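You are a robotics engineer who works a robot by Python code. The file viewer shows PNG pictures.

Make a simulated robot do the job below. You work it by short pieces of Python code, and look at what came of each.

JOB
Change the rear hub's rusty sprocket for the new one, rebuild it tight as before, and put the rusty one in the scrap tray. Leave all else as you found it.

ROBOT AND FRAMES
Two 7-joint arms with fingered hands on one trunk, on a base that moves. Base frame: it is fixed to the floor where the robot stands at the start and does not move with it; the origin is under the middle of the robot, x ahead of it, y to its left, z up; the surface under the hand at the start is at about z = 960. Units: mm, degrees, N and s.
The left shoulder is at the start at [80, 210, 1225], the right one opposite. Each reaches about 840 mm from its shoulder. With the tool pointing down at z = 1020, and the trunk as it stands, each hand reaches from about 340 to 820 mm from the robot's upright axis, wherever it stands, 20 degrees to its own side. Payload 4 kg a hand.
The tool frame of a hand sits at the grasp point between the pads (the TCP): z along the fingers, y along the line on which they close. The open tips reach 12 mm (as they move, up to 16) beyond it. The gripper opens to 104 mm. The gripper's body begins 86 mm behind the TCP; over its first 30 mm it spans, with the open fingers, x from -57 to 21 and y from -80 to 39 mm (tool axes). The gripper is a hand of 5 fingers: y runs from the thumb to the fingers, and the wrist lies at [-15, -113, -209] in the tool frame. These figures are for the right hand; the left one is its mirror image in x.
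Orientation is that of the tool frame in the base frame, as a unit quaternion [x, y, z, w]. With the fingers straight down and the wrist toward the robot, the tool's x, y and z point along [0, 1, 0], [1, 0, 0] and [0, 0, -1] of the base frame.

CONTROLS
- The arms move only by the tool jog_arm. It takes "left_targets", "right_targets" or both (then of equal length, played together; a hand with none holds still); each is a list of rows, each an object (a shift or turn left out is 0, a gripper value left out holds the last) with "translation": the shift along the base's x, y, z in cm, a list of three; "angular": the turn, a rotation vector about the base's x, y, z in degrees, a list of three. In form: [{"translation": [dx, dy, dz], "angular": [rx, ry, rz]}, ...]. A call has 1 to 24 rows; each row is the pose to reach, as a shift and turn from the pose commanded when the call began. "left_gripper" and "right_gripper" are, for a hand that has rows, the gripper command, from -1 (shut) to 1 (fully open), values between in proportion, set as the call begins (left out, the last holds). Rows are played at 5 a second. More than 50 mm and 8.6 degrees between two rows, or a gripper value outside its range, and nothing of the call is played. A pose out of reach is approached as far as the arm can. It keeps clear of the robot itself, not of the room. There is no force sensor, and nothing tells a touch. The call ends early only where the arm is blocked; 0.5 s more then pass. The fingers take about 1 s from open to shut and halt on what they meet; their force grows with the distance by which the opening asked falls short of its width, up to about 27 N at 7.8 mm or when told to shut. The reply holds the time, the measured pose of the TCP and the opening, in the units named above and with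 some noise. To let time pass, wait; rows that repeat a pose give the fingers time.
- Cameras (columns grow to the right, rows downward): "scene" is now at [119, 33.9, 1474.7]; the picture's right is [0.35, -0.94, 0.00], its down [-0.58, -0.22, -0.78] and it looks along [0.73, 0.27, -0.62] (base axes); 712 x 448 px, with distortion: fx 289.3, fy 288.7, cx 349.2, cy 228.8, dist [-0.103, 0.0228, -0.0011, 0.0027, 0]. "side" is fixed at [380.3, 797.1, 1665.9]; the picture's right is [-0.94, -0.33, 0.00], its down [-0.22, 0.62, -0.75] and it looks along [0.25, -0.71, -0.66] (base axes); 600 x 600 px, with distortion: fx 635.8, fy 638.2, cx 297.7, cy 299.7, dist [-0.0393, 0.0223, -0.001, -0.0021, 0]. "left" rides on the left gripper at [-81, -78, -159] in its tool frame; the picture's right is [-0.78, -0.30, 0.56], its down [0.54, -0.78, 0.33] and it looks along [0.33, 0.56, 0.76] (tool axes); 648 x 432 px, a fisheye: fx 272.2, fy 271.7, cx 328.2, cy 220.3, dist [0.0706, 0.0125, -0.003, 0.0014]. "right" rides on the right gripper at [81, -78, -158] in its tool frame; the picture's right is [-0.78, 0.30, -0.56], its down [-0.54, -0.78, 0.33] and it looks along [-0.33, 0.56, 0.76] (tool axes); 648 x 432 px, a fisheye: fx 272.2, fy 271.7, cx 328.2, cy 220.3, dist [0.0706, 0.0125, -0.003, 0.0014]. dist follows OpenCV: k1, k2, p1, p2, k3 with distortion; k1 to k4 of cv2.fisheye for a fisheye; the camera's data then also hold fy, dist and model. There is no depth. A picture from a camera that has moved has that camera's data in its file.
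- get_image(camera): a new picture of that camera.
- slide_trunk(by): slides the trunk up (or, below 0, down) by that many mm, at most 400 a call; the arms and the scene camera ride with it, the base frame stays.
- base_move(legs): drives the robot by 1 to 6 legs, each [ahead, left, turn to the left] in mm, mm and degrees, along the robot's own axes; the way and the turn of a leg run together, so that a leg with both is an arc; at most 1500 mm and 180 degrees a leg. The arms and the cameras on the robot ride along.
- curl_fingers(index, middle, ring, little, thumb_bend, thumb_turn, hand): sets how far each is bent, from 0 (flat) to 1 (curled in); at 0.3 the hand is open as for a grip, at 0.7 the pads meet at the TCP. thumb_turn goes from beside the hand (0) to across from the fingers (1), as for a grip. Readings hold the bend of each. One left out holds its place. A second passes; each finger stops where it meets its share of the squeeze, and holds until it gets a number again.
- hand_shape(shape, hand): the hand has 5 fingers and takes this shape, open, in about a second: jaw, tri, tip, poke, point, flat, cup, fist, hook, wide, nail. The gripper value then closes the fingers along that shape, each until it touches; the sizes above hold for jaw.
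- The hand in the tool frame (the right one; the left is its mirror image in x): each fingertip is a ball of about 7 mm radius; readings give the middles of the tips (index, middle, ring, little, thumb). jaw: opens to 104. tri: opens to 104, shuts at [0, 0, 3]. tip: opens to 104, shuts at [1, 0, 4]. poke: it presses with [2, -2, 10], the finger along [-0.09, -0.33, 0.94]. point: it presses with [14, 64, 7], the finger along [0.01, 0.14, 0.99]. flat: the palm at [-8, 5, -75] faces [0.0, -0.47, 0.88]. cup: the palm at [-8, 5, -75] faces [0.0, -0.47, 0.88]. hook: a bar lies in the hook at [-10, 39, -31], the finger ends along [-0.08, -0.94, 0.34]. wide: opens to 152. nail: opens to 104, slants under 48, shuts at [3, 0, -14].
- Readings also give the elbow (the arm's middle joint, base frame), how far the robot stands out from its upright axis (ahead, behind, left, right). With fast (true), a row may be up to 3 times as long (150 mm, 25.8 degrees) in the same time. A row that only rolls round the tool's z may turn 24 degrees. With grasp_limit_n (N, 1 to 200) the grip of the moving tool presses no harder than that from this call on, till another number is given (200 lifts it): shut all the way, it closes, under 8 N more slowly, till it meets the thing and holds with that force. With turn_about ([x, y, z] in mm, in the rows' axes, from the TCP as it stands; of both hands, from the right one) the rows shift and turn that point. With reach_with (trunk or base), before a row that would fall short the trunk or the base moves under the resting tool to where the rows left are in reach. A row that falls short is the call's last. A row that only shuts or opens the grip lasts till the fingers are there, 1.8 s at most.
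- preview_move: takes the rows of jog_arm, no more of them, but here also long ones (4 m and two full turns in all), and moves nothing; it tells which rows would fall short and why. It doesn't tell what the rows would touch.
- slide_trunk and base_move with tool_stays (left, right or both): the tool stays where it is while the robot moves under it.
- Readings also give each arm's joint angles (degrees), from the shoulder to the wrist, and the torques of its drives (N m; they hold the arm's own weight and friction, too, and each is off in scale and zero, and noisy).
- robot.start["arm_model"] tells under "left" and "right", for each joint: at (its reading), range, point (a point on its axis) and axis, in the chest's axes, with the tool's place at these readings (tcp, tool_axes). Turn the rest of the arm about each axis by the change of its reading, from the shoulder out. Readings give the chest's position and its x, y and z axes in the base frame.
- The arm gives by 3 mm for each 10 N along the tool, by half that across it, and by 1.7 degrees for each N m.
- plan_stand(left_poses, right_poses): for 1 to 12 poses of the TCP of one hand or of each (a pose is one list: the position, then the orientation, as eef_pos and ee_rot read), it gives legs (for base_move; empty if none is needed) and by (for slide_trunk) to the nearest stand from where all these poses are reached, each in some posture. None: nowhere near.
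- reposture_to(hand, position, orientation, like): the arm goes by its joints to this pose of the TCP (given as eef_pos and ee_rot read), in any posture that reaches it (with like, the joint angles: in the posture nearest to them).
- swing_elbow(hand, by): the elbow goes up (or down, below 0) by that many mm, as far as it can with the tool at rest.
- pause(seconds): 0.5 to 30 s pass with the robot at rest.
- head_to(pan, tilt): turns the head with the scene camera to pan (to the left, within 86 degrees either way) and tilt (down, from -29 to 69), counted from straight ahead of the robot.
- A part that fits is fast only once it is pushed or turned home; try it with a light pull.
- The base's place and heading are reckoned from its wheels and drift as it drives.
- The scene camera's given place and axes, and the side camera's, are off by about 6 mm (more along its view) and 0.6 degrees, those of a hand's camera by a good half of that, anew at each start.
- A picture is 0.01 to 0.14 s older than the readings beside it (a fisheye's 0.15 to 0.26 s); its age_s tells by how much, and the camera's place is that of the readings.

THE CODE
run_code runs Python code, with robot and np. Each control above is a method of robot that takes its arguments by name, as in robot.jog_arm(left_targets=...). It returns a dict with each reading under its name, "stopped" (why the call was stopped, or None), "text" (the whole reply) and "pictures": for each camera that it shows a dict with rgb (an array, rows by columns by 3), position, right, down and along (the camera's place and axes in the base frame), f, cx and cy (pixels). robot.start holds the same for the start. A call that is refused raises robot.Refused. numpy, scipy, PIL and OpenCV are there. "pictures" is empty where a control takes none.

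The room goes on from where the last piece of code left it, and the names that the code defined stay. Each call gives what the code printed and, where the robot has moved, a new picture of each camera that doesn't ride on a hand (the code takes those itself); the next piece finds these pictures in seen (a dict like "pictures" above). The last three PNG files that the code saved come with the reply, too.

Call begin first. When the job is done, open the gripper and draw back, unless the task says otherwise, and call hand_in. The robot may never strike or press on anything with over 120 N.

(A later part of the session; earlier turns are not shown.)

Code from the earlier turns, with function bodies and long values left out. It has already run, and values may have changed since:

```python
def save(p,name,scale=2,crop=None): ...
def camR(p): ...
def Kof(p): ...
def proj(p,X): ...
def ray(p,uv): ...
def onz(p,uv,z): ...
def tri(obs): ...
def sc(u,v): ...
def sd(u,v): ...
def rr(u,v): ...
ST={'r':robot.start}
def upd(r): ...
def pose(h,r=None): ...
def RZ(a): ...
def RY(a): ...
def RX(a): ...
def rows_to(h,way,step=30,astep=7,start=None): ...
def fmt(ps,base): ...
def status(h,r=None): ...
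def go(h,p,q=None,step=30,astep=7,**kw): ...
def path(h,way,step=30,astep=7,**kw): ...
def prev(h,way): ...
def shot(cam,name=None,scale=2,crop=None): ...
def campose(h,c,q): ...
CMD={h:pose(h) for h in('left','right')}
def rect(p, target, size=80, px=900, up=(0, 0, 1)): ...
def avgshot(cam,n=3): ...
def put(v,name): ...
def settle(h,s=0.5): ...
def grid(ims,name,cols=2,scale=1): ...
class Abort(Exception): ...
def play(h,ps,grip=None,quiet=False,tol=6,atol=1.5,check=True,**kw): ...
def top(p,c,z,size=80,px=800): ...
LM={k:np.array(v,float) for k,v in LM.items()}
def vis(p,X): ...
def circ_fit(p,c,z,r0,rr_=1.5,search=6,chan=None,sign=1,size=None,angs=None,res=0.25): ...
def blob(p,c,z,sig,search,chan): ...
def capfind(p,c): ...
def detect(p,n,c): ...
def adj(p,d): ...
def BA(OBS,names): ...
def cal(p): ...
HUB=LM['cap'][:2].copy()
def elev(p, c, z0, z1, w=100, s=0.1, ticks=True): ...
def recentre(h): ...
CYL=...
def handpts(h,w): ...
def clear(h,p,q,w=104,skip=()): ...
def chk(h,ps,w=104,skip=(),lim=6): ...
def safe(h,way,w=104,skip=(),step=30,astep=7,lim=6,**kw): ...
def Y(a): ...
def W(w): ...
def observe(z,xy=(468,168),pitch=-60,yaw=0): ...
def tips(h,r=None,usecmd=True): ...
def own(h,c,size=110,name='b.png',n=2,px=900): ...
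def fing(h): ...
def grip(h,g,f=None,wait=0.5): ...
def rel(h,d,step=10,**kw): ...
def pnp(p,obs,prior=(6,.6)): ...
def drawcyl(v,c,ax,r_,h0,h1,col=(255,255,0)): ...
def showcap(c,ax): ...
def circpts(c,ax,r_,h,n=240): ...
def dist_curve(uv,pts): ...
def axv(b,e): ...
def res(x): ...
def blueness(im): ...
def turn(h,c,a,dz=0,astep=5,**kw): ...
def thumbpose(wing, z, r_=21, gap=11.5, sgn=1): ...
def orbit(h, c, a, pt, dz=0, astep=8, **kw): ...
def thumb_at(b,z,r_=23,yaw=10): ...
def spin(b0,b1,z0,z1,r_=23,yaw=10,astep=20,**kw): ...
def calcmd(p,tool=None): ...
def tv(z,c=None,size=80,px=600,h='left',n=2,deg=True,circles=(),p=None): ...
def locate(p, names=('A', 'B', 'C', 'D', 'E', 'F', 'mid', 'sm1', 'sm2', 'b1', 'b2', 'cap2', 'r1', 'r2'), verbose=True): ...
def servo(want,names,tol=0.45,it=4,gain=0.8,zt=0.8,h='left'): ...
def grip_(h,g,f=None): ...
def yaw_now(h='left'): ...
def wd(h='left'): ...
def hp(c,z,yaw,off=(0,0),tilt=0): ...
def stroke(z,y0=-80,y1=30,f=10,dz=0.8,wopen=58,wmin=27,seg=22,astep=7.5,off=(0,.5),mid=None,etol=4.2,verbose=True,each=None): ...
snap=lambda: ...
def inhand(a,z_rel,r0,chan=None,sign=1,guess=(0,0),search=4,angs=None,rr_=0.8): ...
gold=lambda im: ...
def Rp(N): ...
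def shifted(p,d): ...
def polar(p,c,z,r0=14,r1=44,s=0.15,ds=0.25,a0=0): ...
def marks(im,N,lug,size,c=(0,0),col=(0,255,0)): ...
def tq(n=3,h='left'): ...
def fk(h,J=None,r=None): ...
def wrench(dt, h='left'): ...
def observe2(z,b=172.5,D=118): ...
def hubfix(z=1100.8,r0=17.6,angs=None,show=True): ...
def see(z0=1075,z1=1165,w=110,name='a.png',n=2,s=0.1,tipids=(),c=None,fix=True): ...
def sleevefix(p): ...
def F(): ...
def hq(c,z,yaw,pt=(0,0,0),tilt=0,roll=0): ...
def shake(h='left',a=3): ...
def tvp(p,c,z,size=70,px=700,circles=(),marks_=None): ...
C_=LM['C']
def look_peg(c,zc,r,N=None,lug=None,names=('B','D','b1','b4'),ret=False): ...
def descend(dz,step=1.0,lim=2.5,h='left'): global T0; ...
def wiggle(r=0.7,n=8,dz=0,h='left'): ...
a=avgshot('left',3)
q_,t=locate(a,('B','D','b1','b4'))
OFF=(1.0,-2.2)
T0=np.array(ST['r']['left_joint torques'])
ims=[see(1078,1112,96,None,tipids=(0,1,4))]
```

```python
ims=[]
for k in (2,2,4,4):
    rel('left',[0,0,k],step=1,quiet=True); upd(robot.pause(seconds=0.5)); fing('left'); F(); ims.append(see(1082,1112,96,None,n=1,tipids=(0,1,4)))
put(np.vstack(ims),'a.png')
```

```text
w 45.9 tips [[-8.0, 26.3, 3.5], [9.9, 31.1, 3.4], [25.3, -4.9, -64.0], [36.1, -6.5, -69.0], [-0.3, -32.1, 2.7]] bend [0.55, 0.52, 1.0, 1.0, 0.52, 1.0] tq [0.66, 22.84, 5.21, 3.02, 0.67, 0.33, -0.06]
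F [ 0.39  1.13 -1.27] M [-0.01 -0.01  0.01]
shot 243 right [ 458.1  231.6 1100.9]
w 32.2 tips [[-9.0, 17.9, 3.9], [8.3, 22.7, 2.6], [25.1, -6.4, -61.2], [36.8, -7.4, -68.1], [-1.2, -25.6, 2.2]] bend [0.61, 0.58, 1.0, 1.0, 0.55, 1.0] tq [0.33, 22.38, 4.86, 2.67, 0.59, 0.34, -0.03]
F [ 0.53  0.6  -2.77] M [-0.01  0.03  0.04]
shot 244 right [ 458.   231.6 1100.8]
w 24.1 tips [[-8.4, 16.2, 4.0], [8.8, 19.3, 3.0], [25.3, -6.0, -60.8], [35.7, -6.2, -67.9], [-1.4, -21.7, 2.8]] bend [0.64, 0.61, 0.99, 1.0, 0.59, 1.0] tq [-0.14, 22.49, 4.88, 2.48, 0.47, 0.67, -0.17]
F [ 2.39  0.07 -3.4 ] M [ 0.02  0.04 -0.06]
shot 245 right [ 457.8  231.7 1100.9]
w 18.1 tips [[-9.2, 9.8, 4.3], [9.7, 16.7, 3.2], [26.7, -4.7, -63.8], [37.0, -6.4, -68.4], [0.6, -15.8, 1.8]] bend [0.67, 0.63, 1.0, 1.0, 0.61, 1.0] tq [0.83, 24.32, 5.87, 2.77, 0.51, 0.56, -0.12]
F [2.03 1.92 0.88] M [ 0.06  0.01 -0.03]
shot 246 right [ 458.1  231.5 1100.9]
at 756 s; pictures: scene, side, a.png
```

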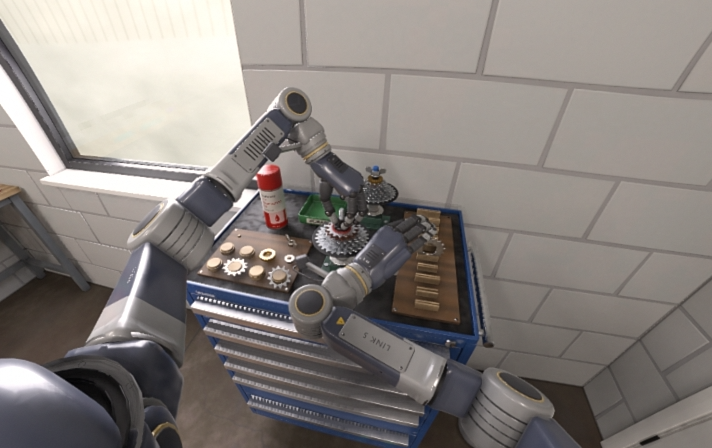

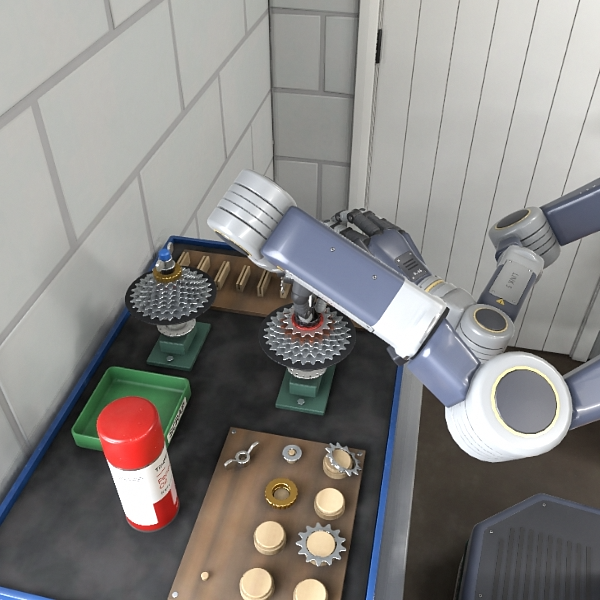

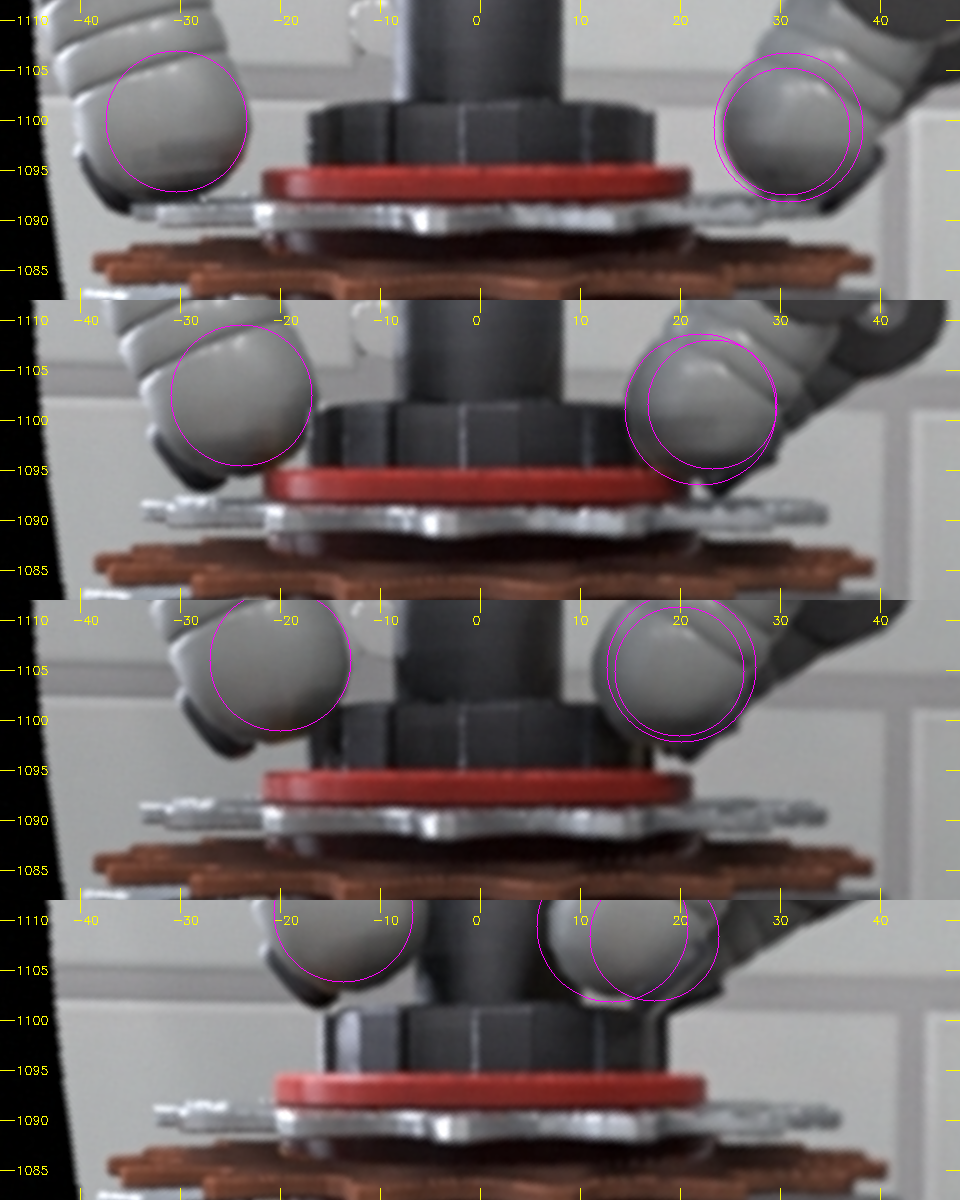

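```python
grip_('left',W(66),10)
go('left',*hp(HUB,1098.5,-94.5,OFF,0),step=2,quiet=True); upd(robot.pause(seconds=0.5)); T0=np.array(ST['r']['left_joint torques'])
ims=[]
grip('left',-1,12); F(); ims.append(see(1082,1110,96,None,n=2,tipids=(0,1,4)))
for k in (2,1.5):
    rel('left',[0,0,k],step=1,quiet=True); upd(robot.pause(seconds=0.5)); fing('left'); F(); ims.append(see(1082,1110,96,None,n=2,tipids=(0,1,4)))
put(np.vstack(ims),'a.png')
```

```text
w 43.1 tips [[-8.9, 26.5, 4.4], [8.1, 29.5, 2.7], [24.9, -6.8, -63.5], [36.7, -6.5, -67.2], [-0.8, -29.5, 3.3]] bend [0.55, 0.52, 1.0, 1.0, 0.54, 1.0] tq [-0.29, 20.68, 4.07, 2.98, 0.66, 0.23, -0.03]
F [-0.3  -0.58 -5.09] M [-0.02  0.01  0.02]
shot 247 right [ 458.   231.7 1100.8]
w 43.0 tips [[-9.5, 26.3, 4.4], [8.1, 29.5, 2.7], [24.9, -4.0, -65.6], [37.0, -4.8, -71.4], [0.1, -29.1, 2.7]] bend [0.55, 0.52, 1.0, 1.0, 0.54, 1.0] tq [-0.21, 22.59, 5.38, 3.71, 1.19, 0.27, 0.03]
F [-0.82 -0.6  -0.11] M [-0.   -0.02  0.04]
shot 248 right [ 458.2  231.8 1100.8]
w 42.9 tips [[-9.5, 26.3, 4.4], [7.7, 30.6, 3.4], [24.9, -4.0, -65.6], [37.0, -4.8, -71.4], [0.1, -29.1, 2.7]] bend [0.55, 0.52, 1.0, 1.0, 0.54, 1.0] tq [0.26, 23.08, 5.67, 3.37, 1.04, 0.33, -0.01]
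F [-0.06  0.48  0.81] M [-0.   -0.01  0.01]
shot 249 right [ 458.2  231.7 1100.8]
at 766 s; pictures: scene, side, a.png
```

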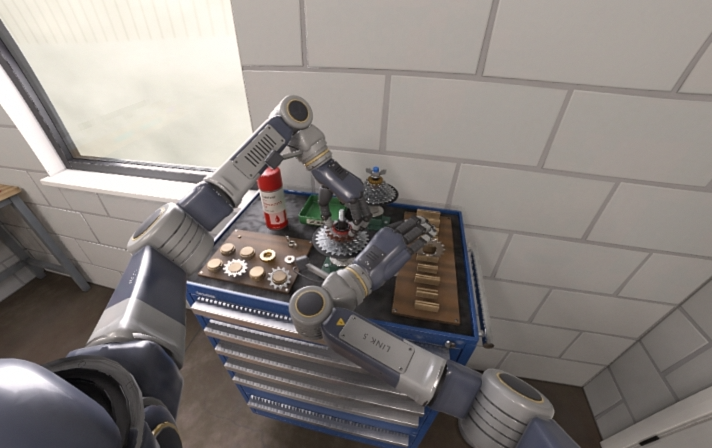

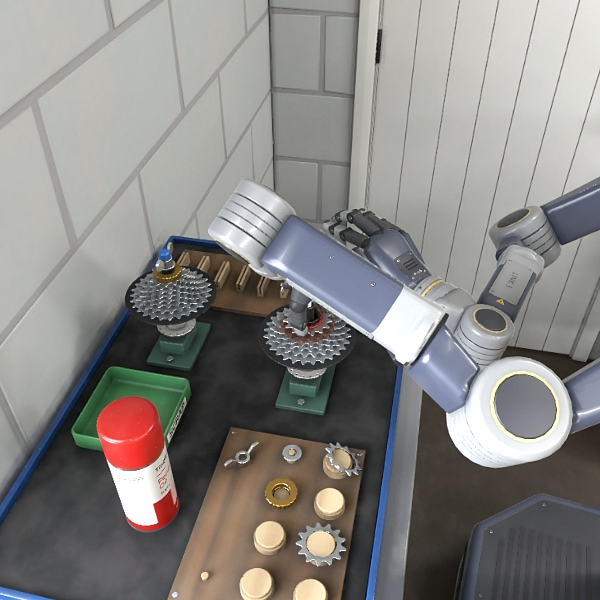

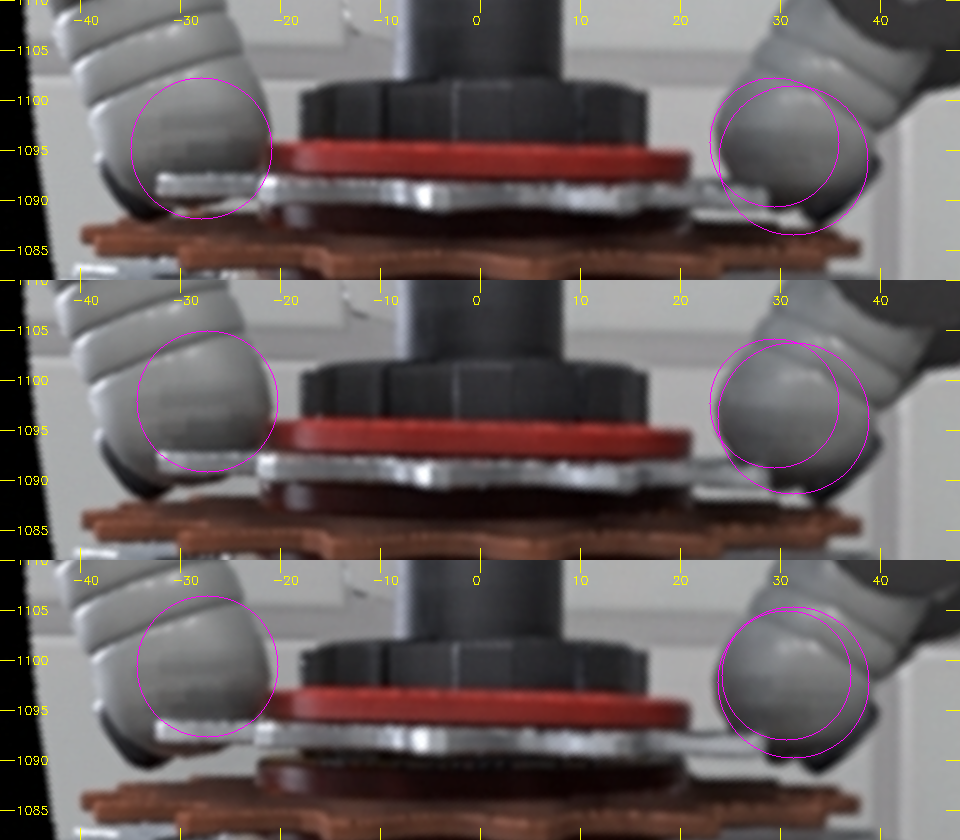

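```python
ims=[]
for k in (4,5,6):
    rel('left',[0,0,k],step=1.3,quiet=True); upd(robot.pause(seconds=0.5)); fing('left'); F(); ims.append(see(1086,1120,96,None,n=2,tipids=(0,1,4),fix=(k<6)))
put(np.vstack(ims),'a.png'); print(CMD['left'][0])
put(tv(CMD['left'][0][2]-5.5,size=100,px=900,circles=(17.5,21.5,33.3)),'b.png')
```

```text
w 42.9 tips [[-9.5, 26.3, 4.4], [7.5, 30.4, 2.4], [24.9, -4.0, -65.6], [37.0, -4.8, -71.4], [-0.6, -28.7, 4.0]] bend [0.55, 0.52, 1.0, 1.0, 0.54, 1.0] tq [-0.27, 23.16, 5.87, 3.49, 1.27, 0.57, -0.04]
F [ 0.61 -0.59  1.12] M [-0.02 -0.01 -0.01]
shot 250 right [ 458.2  231.8 1100.8]
w 42.8 tips [[-9.5, 26.3, 4.4], [8.4, 30.9, 3.8], [24.9, -4.0, -65.6], [37.0, -4.8, -71.4], [-0.6, -28.7, 4.0]] bend [0.55, 0.52, 1.0, 1.0, 0.54, 1.0] tq [0.13, 22.98, 5.58, 3.55, 1.03, 0.36, 0.0]
F [-0.1   0.16  0.5 ] M [ 0.02 -0.02  0.03]
shot 251 right [ 458.2  231.8 1100.7]
w 42.8 tips [[-9.5, 26.3, 4.4], [8.4, 30.9, 3.8], [24.9, -4.0, -65.6], [37.0, -4.8, -71.4], [-0.6, -28.7, 4.0]] bend [0.55, 0.52, 1.0, 1.0, 0.54, 1.0] tq [-0.04, 23.05, 5.53, 3.42, 1.04, 0.38, 0.0]
F [ 0.06 -0.07  0.33] M [ 0.02 -0.01  0.02]
shot 252 right [ 458.2  231.7 1100.8]
[ 576.79  212.33 1117.  ]
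shot 253 left [ 503.2  297.2 1275.6]
at 771 s; pictures: scene, side, a.png, b.png
```

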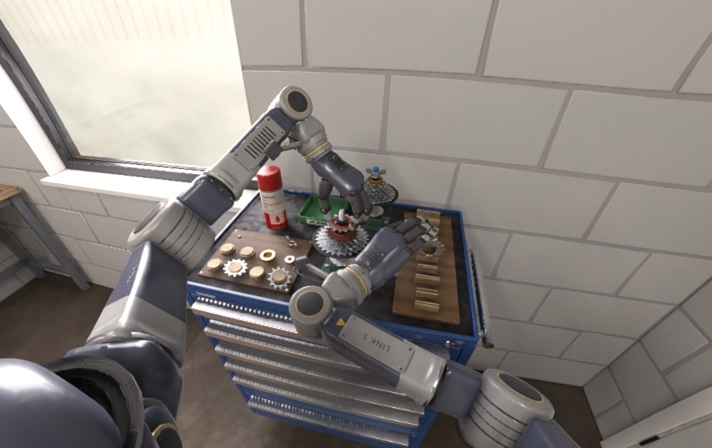

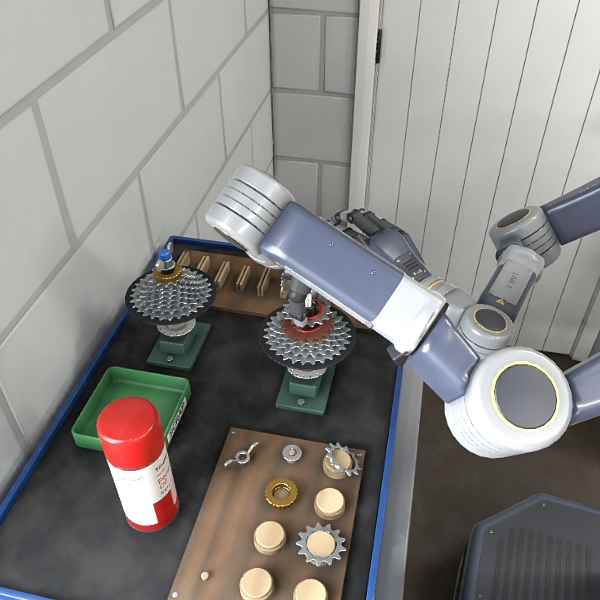

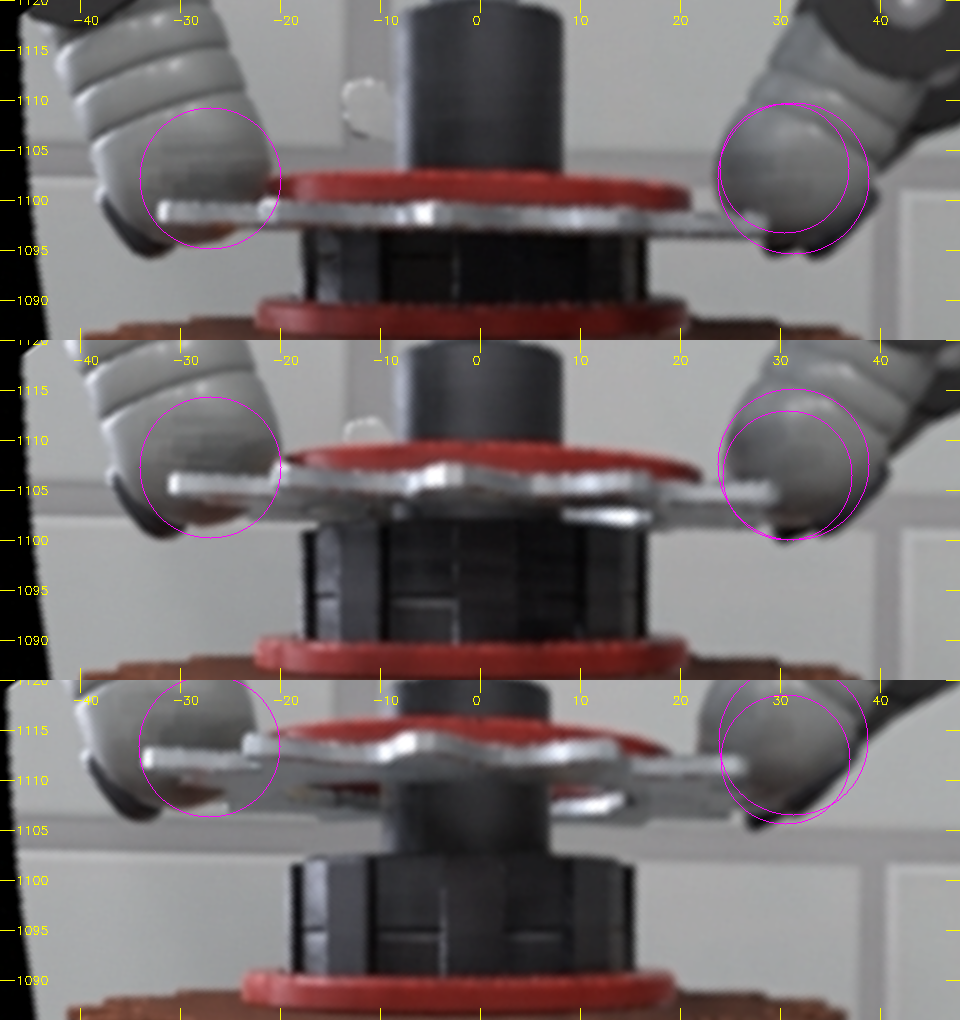

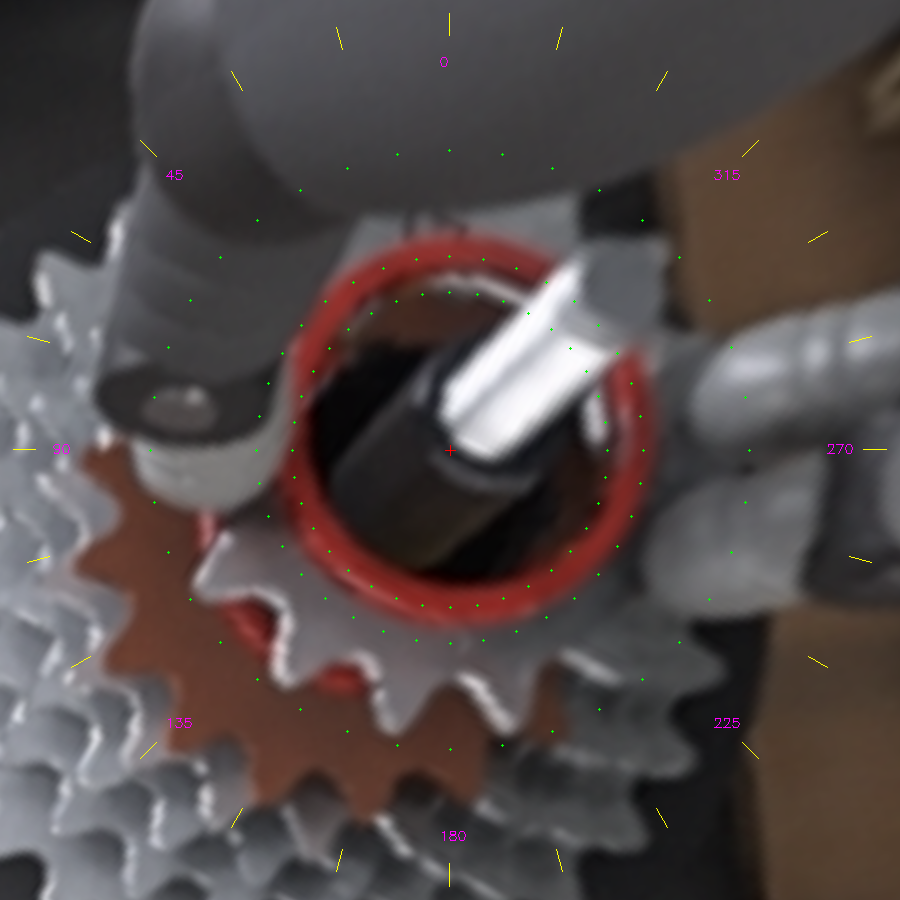

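```python
PT=np.array([2.0,-2.0,7.2]); TL=-0.8; F_=LM['F']
go('left',*hq(HUB,1116,-94.5,PT,TL),step=2,quiet=True); go('left',*hq(HUB,1156,-94.5,PT,TL),step=6,quiet=True); fing('left')
safe('left',[hq((545,300),1156,-70,PT,TL),hq((520,420),1100,-37.5,PT,TL),hq(F_,1040,-37.5,PT,TL),hq(F_,996,-37.5,PT,TL)],w=46,skip=['hub2','pegF'],step=10,astep=2.5,lim=3); fing('left')
upd(robot.pause(seconds=0.5)); p=shot('left','b.png',2)
put(look_peg(F_,996,33.3,names=('B','D','E','b1','b4','b3')),'a.png')
```

```text
w 42.8 tips [[-9.5, 26.3, 4.4], [8.4, 30.9, 3.8], [24.9, -4.0, -65.6], [37.0, -4.8, -71.4], [-0.6, -28.7, 4.0]] bend [0.55, 0.52, 1.0, 1.0, 0.54, 1.0] tq [0.06, 23.29, 5.45, 3.17, 1.02, 0.4, 0.05]
left t 783.5 pos [ 529.8  515.7 1002.5] err [-1.49  0.7  -0.73] aerr [-0.08 -0.03  0.07] w 42.8 J [67.3, 75.0, -58.8, 48.5, 91.1, -83.9, -62.1] stopped None
w 42.8 tips [[-9.5, 26.3, 4.4], [8.4, 30.9, 3.8], [24.9, -4.0, -65.6], [37.0, -4.8, -71.4], [-0.6, -28.7, 4.0]] bend [0.55, 0.52, 1.0, 1.0, 0.54, 1.0] tq [0.39, 23.76, 6.09, 5.29, 1.03, 0.47, -0.03]
shot 254 left [ 416.7  499.8 1159.9]
shot 255 left [ 416.7  499.8 1159.8]
offset [-0.96  0.95 -1.86] plate top z 995.1417976987431
at 785 s; pictures: scene, side, b.png, a.png
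```

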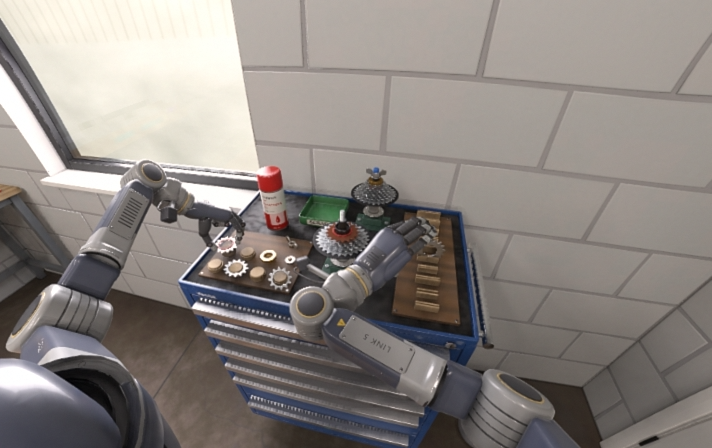

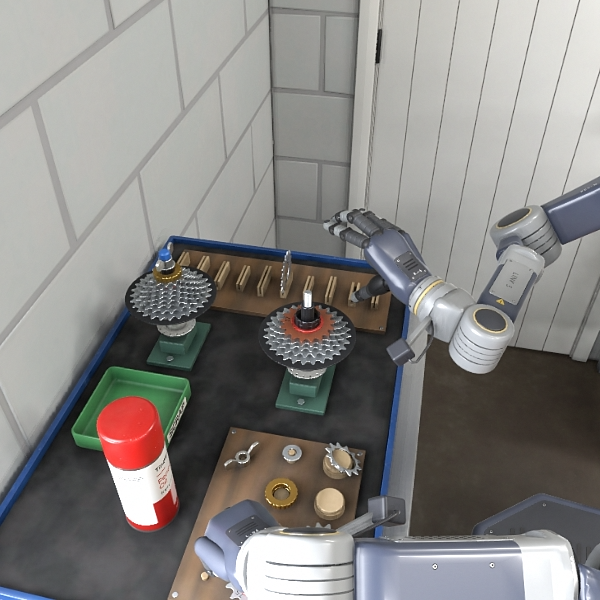

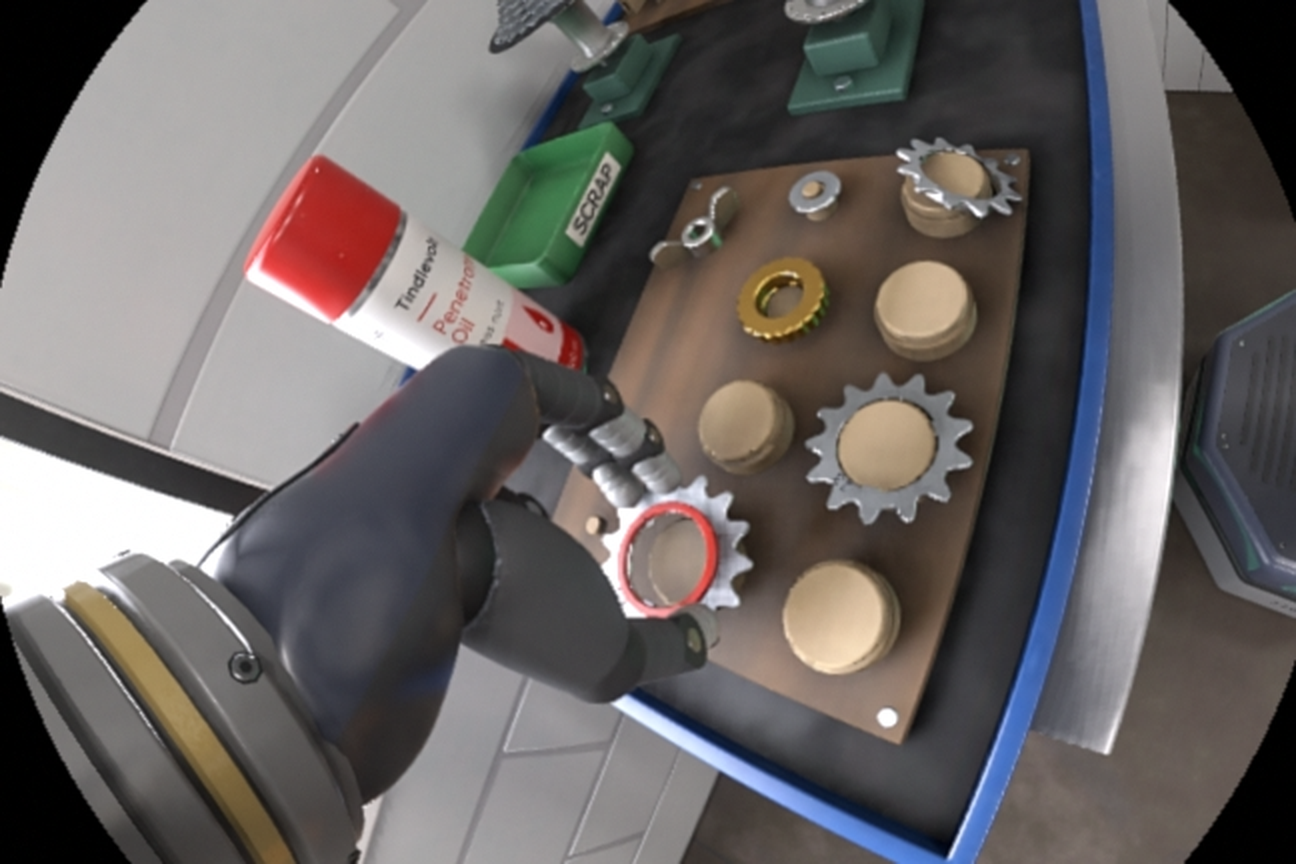

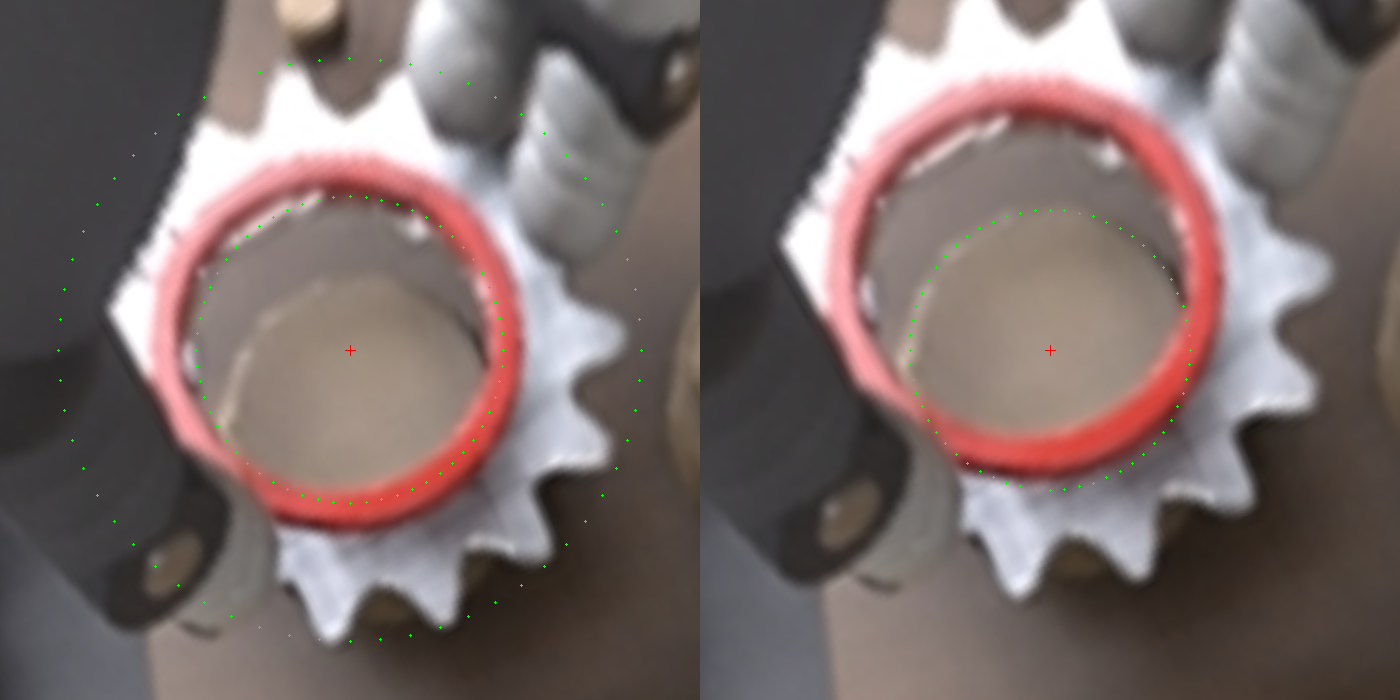

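```python
cc=F_[:2]+[0.25,-1.8]
go('left',*hq(cc,988.5,-37.5,PT,TL),step=2,quiet=True)
put(look_peg(F_,988.5,33.3,names=('B','D','E','b1','b4','b3')),'a.png'); T0=np.array(ST['r']['left_joint torques'])
```

```text
shot 256 left [ 416.7  498.3 1153.4]
offset [-0.78  0.77  0.34] plate top z 989.8412204001525
at 786 s; pictures: scene, side, a.png
```

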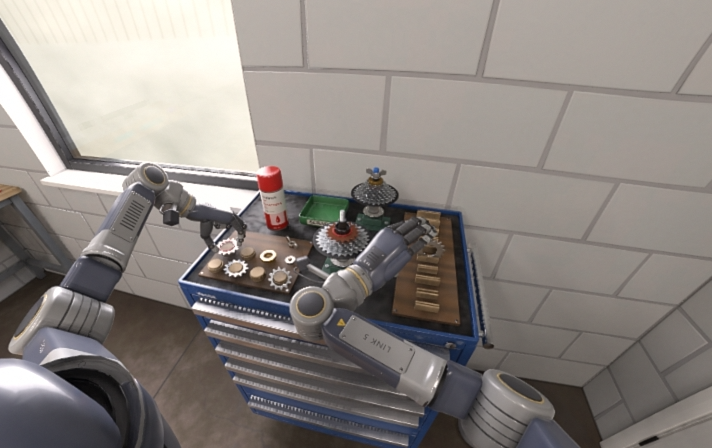

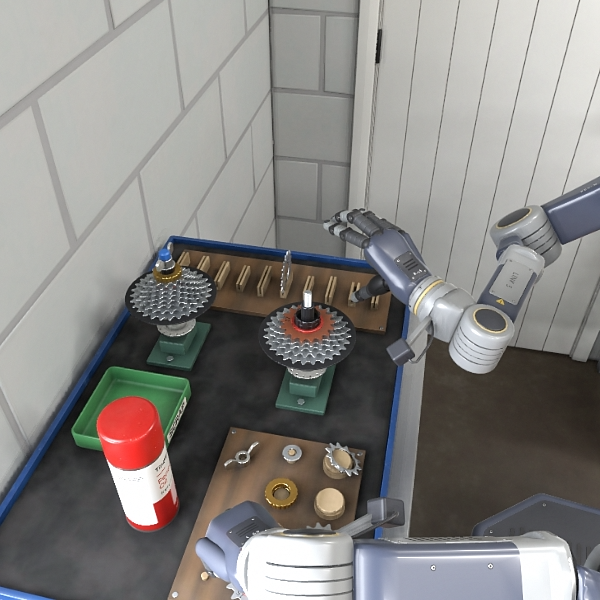

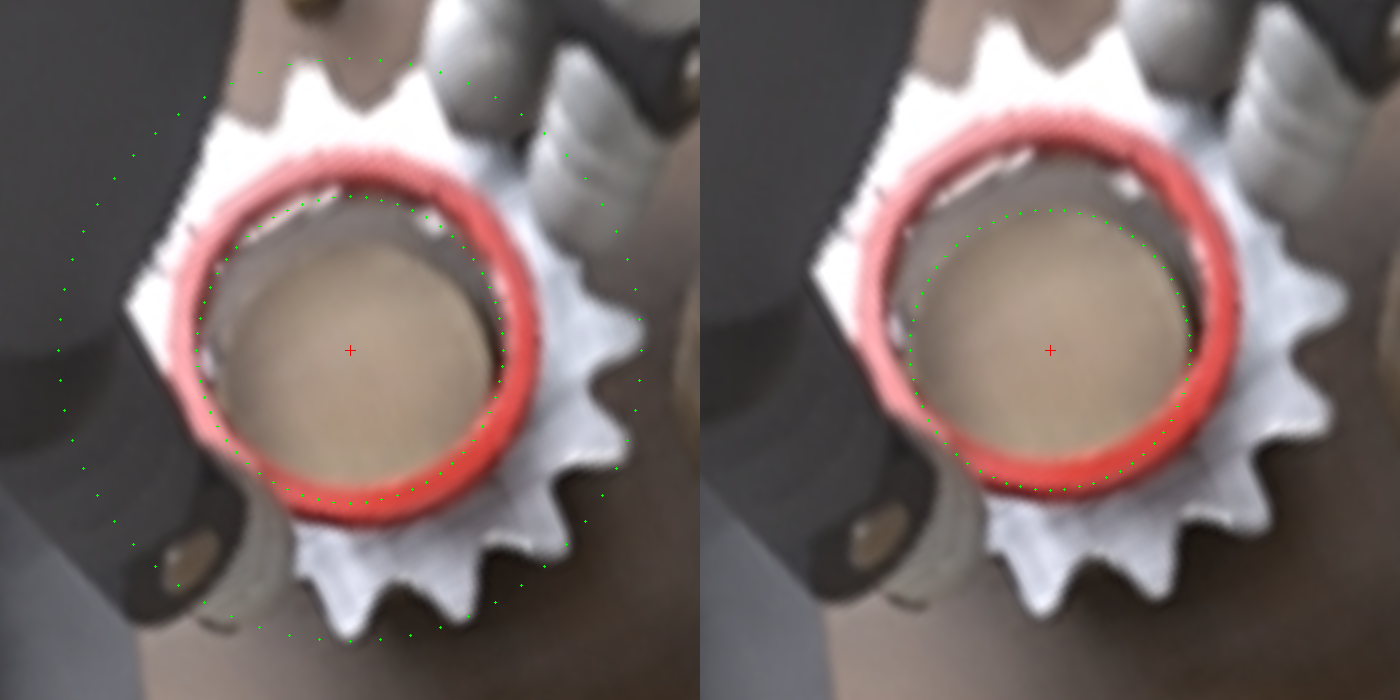

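```python
rel('left',[0,0.15,-2],step=1,quiet=True); upd(robot.pause(seconds=0.5)); T0=np.array(ST['r']['left_joint torques'])
hit=descend(6.4,0.8,2.0); print('plate z',CMD['left'][0][2]-7.2)
put(look_peg(F_,CMD['left'][0][2]-7.2,33.3,names=('B','D','E','b1','b4','b3')),'a.png')
```

```text
z 992.9 F [ 0.03  0.07 -0.44] w 42.6
z 992.1 F [-0.39 -0.81 -3.44] w 42.6
plate z 984.9272225335453
shot 257 left [ 417.8  497.1 1149. ]
offset [-0.73  0.24 -0.05] plate top z 985.8793474569604
at 790 s; pictures: scene, side, a.png
```

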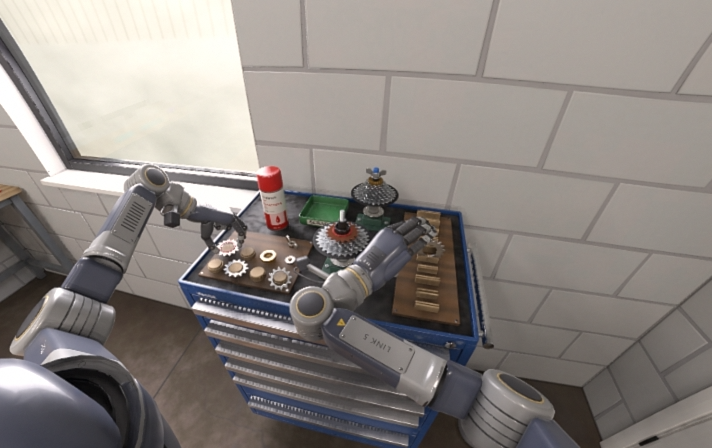

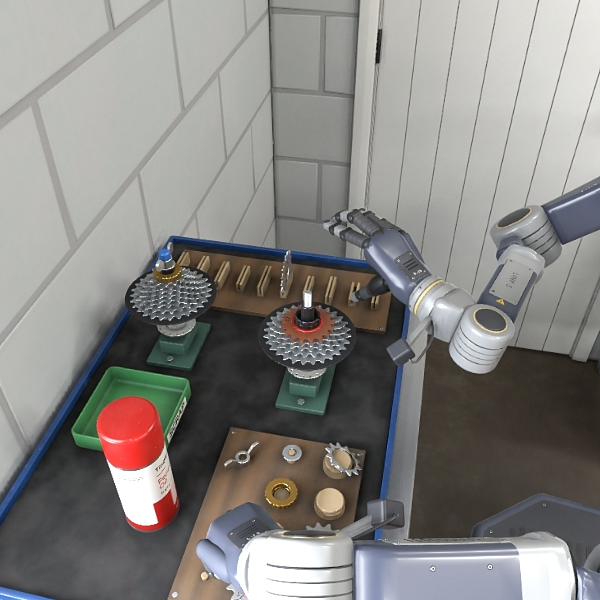

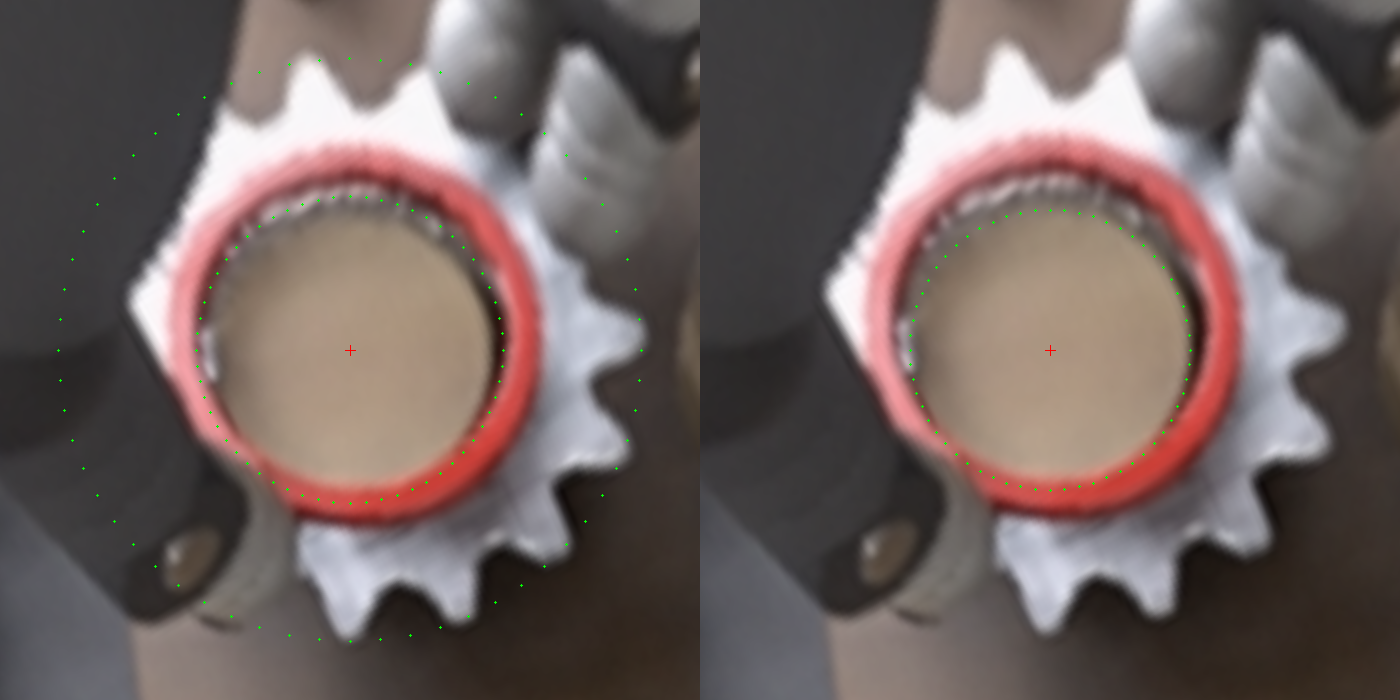

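```python
rel('left',[0,0,1.2],quiet=True); rel('left',[-0.4,0.8,0],quiet=True); upd(robot.pause(seconds=0.5))
hit=descend(6.4,0.8,2.0); print('plate z',CMD['left'][0][2]-7.2)
put(look_peg(F_,CMD['left'][0][2]-7.2,33.3,names=('B','D','E','b1','b4','b3')),'a.png')
```

```text
z 992.5 F [ 0.84  1.29 -1.44] w 42.4
z 991.7 F [-0.65  0.6  -4.92] w 42.4
plate z 984.5272225335455
shot 258 left [ 415.5  500.2 1149.4]
offset [-0.7   0.77  0.01] plate top z 985.5345099067558
at 794 s; pictures: scene, side, a.png
```

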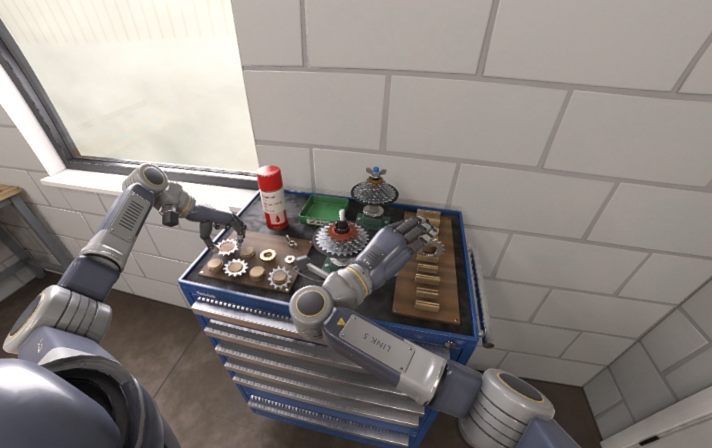

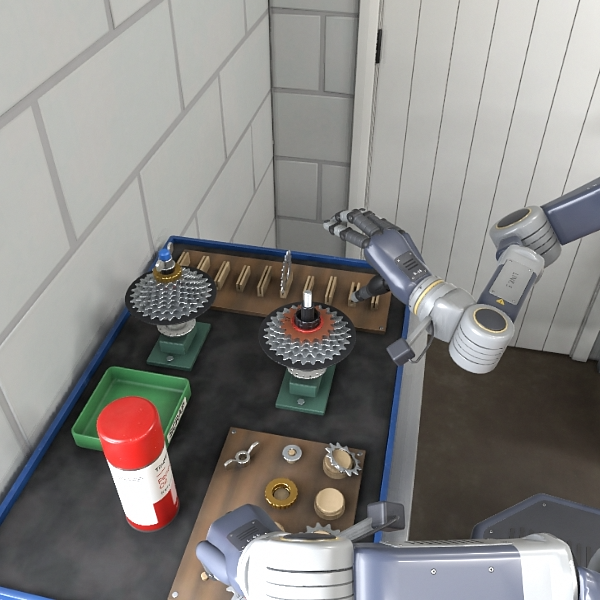

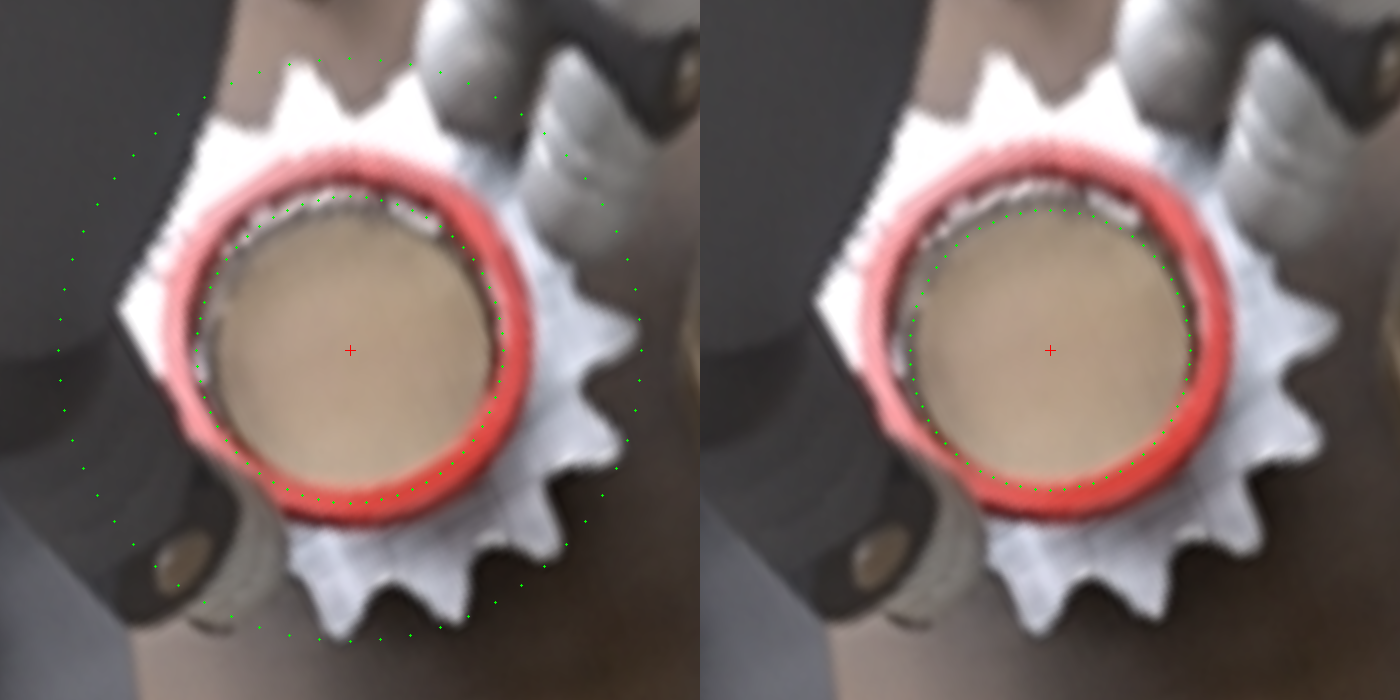

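```python
rel('left',[0,-0.3,0.4],quiet=True)
wiggle(0.7); wiggle(1.1)
hit=descend(4,0.8,2.5); print('plate z',CMD['left'][0][2]-7.2)
put(look_peg(F_,CMD['left'][0][2]-7.2,33.3,names=('B','D','E','b1','b4','b3')),'a.png')
```

```text
wiggle z 992.1 F [ 1.21 -0.58 -0.71] w 42.4
wiggle z 992.1 F [-0.15 -0.31 -1.07] w 42.4
z 991.3 F [ 0.78  0.23 -0.95] w 42.4
z 990.5 F [ 2.15  0.12 -5.72] w 42.4
plate z 983.3272225335455
shot 259 left [ 417.4  498.6 1149.2]
offset [-0.34  0.61  0.9 ] plate top z 985.227911026912
at 802 s; pictures: scene, side, a.png
```

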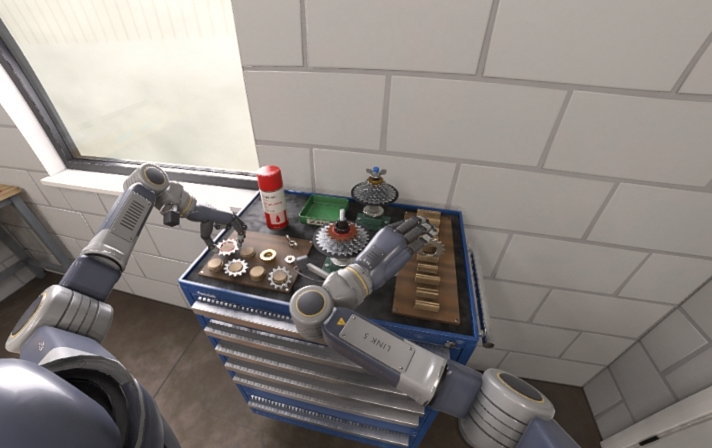

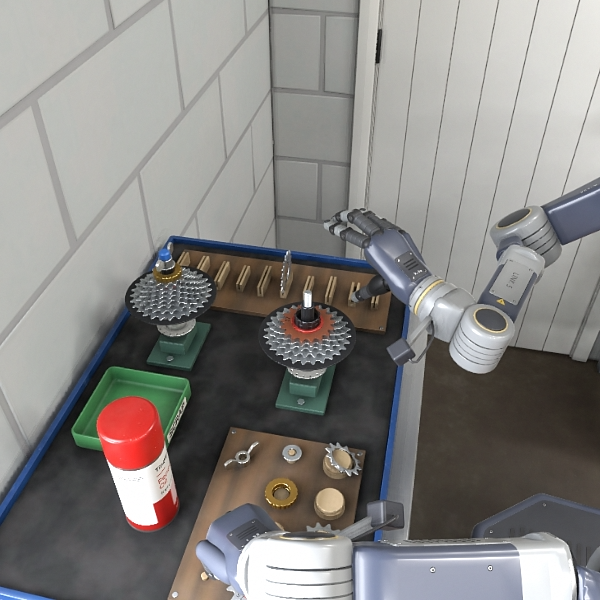

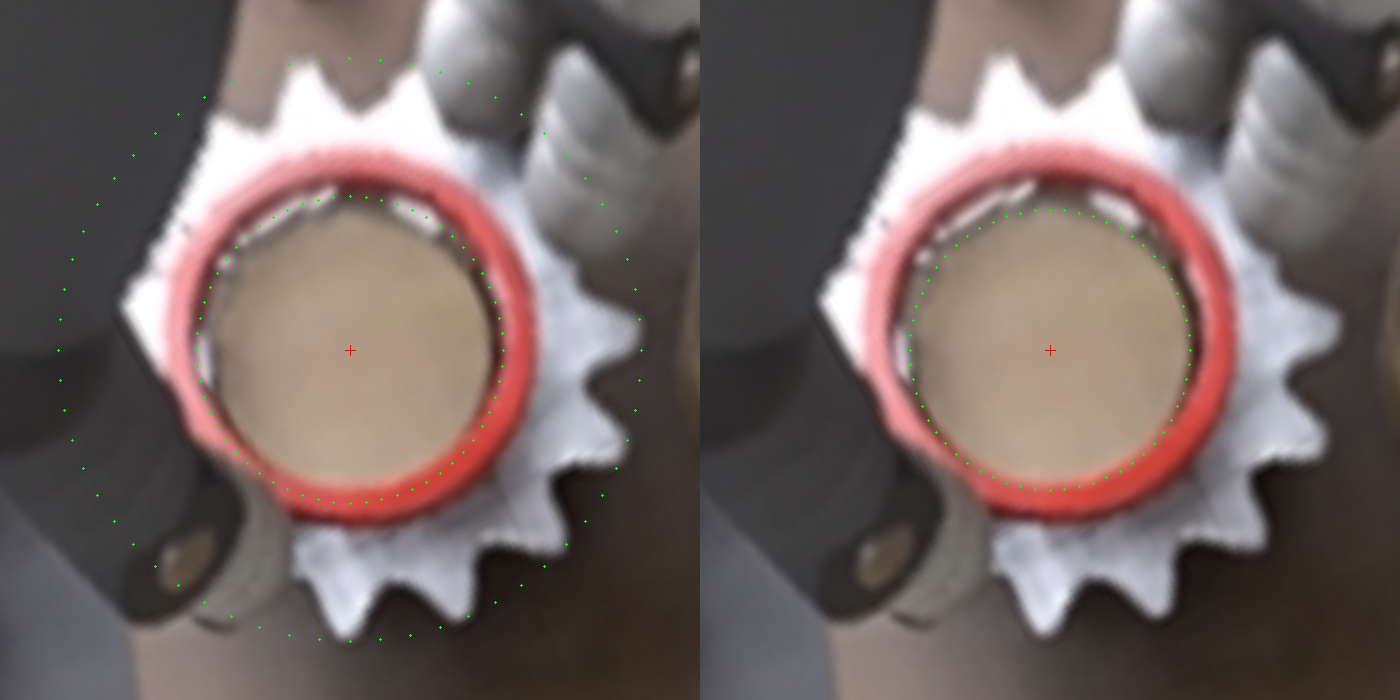

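```python
rel('left',[0,0,0.8],quiet=True); p0,q0=CMD['left']
for d in ([1.5,0,0],[0,0,0],[-1.5,0,0],[0,0,0],[0,1.5,0],[0,0,0],[0,-1.5,0],[0,0,0]):
    go('left',p0+d,q0,step=0.8,quiet=True); upd(robot.pause(seconds=0.5)); f=wrench(np.array(ST['r']['left_joint torques'])-T0); print(d,f[:3],wd())
hit=descend(4,0.8,2.5); print('plate z',CMD['left'][0][2]-7.2)
put(look_peg(F_,CMD['left'][0][2]-7.2,33.3,names=('B','D','E','b1','b4','b3')),'a.png')
```

```text
[1.5, 0, 0] [ 3.18  0.36 -4.09] 42.2
[0, 0, 0] [ 2.48 -0.17 -3.98] 42.2
[-1.5, 0, 0] [-1.86 -0.75 -4.44] 42.2
[0, 0, 0] [ 0.62 -0.1  -4.41] 42.2
[0, 1.5, 0] [ 0.75  2.15 -4.52] 42.2
[0, 0, 0] [ 1.03  0.3  -4.26] 42.2
[0, -1.5, 0] [-0.49 -2.68 -3.77] 42.2
[0, 0, 0] [ 0.91 -0.66 -4.22] 42.2
z 990.5 F [-0.25 -1.47 -6.4 ] w 42.2
plate z 983.3272225335455
shot 260 left [ 415.4  499.1 1148.8]
offset [-1.17  0.56  1.61] plate top z 985.9346519719213
at 812 s; pictures: scene, side, a.png
```

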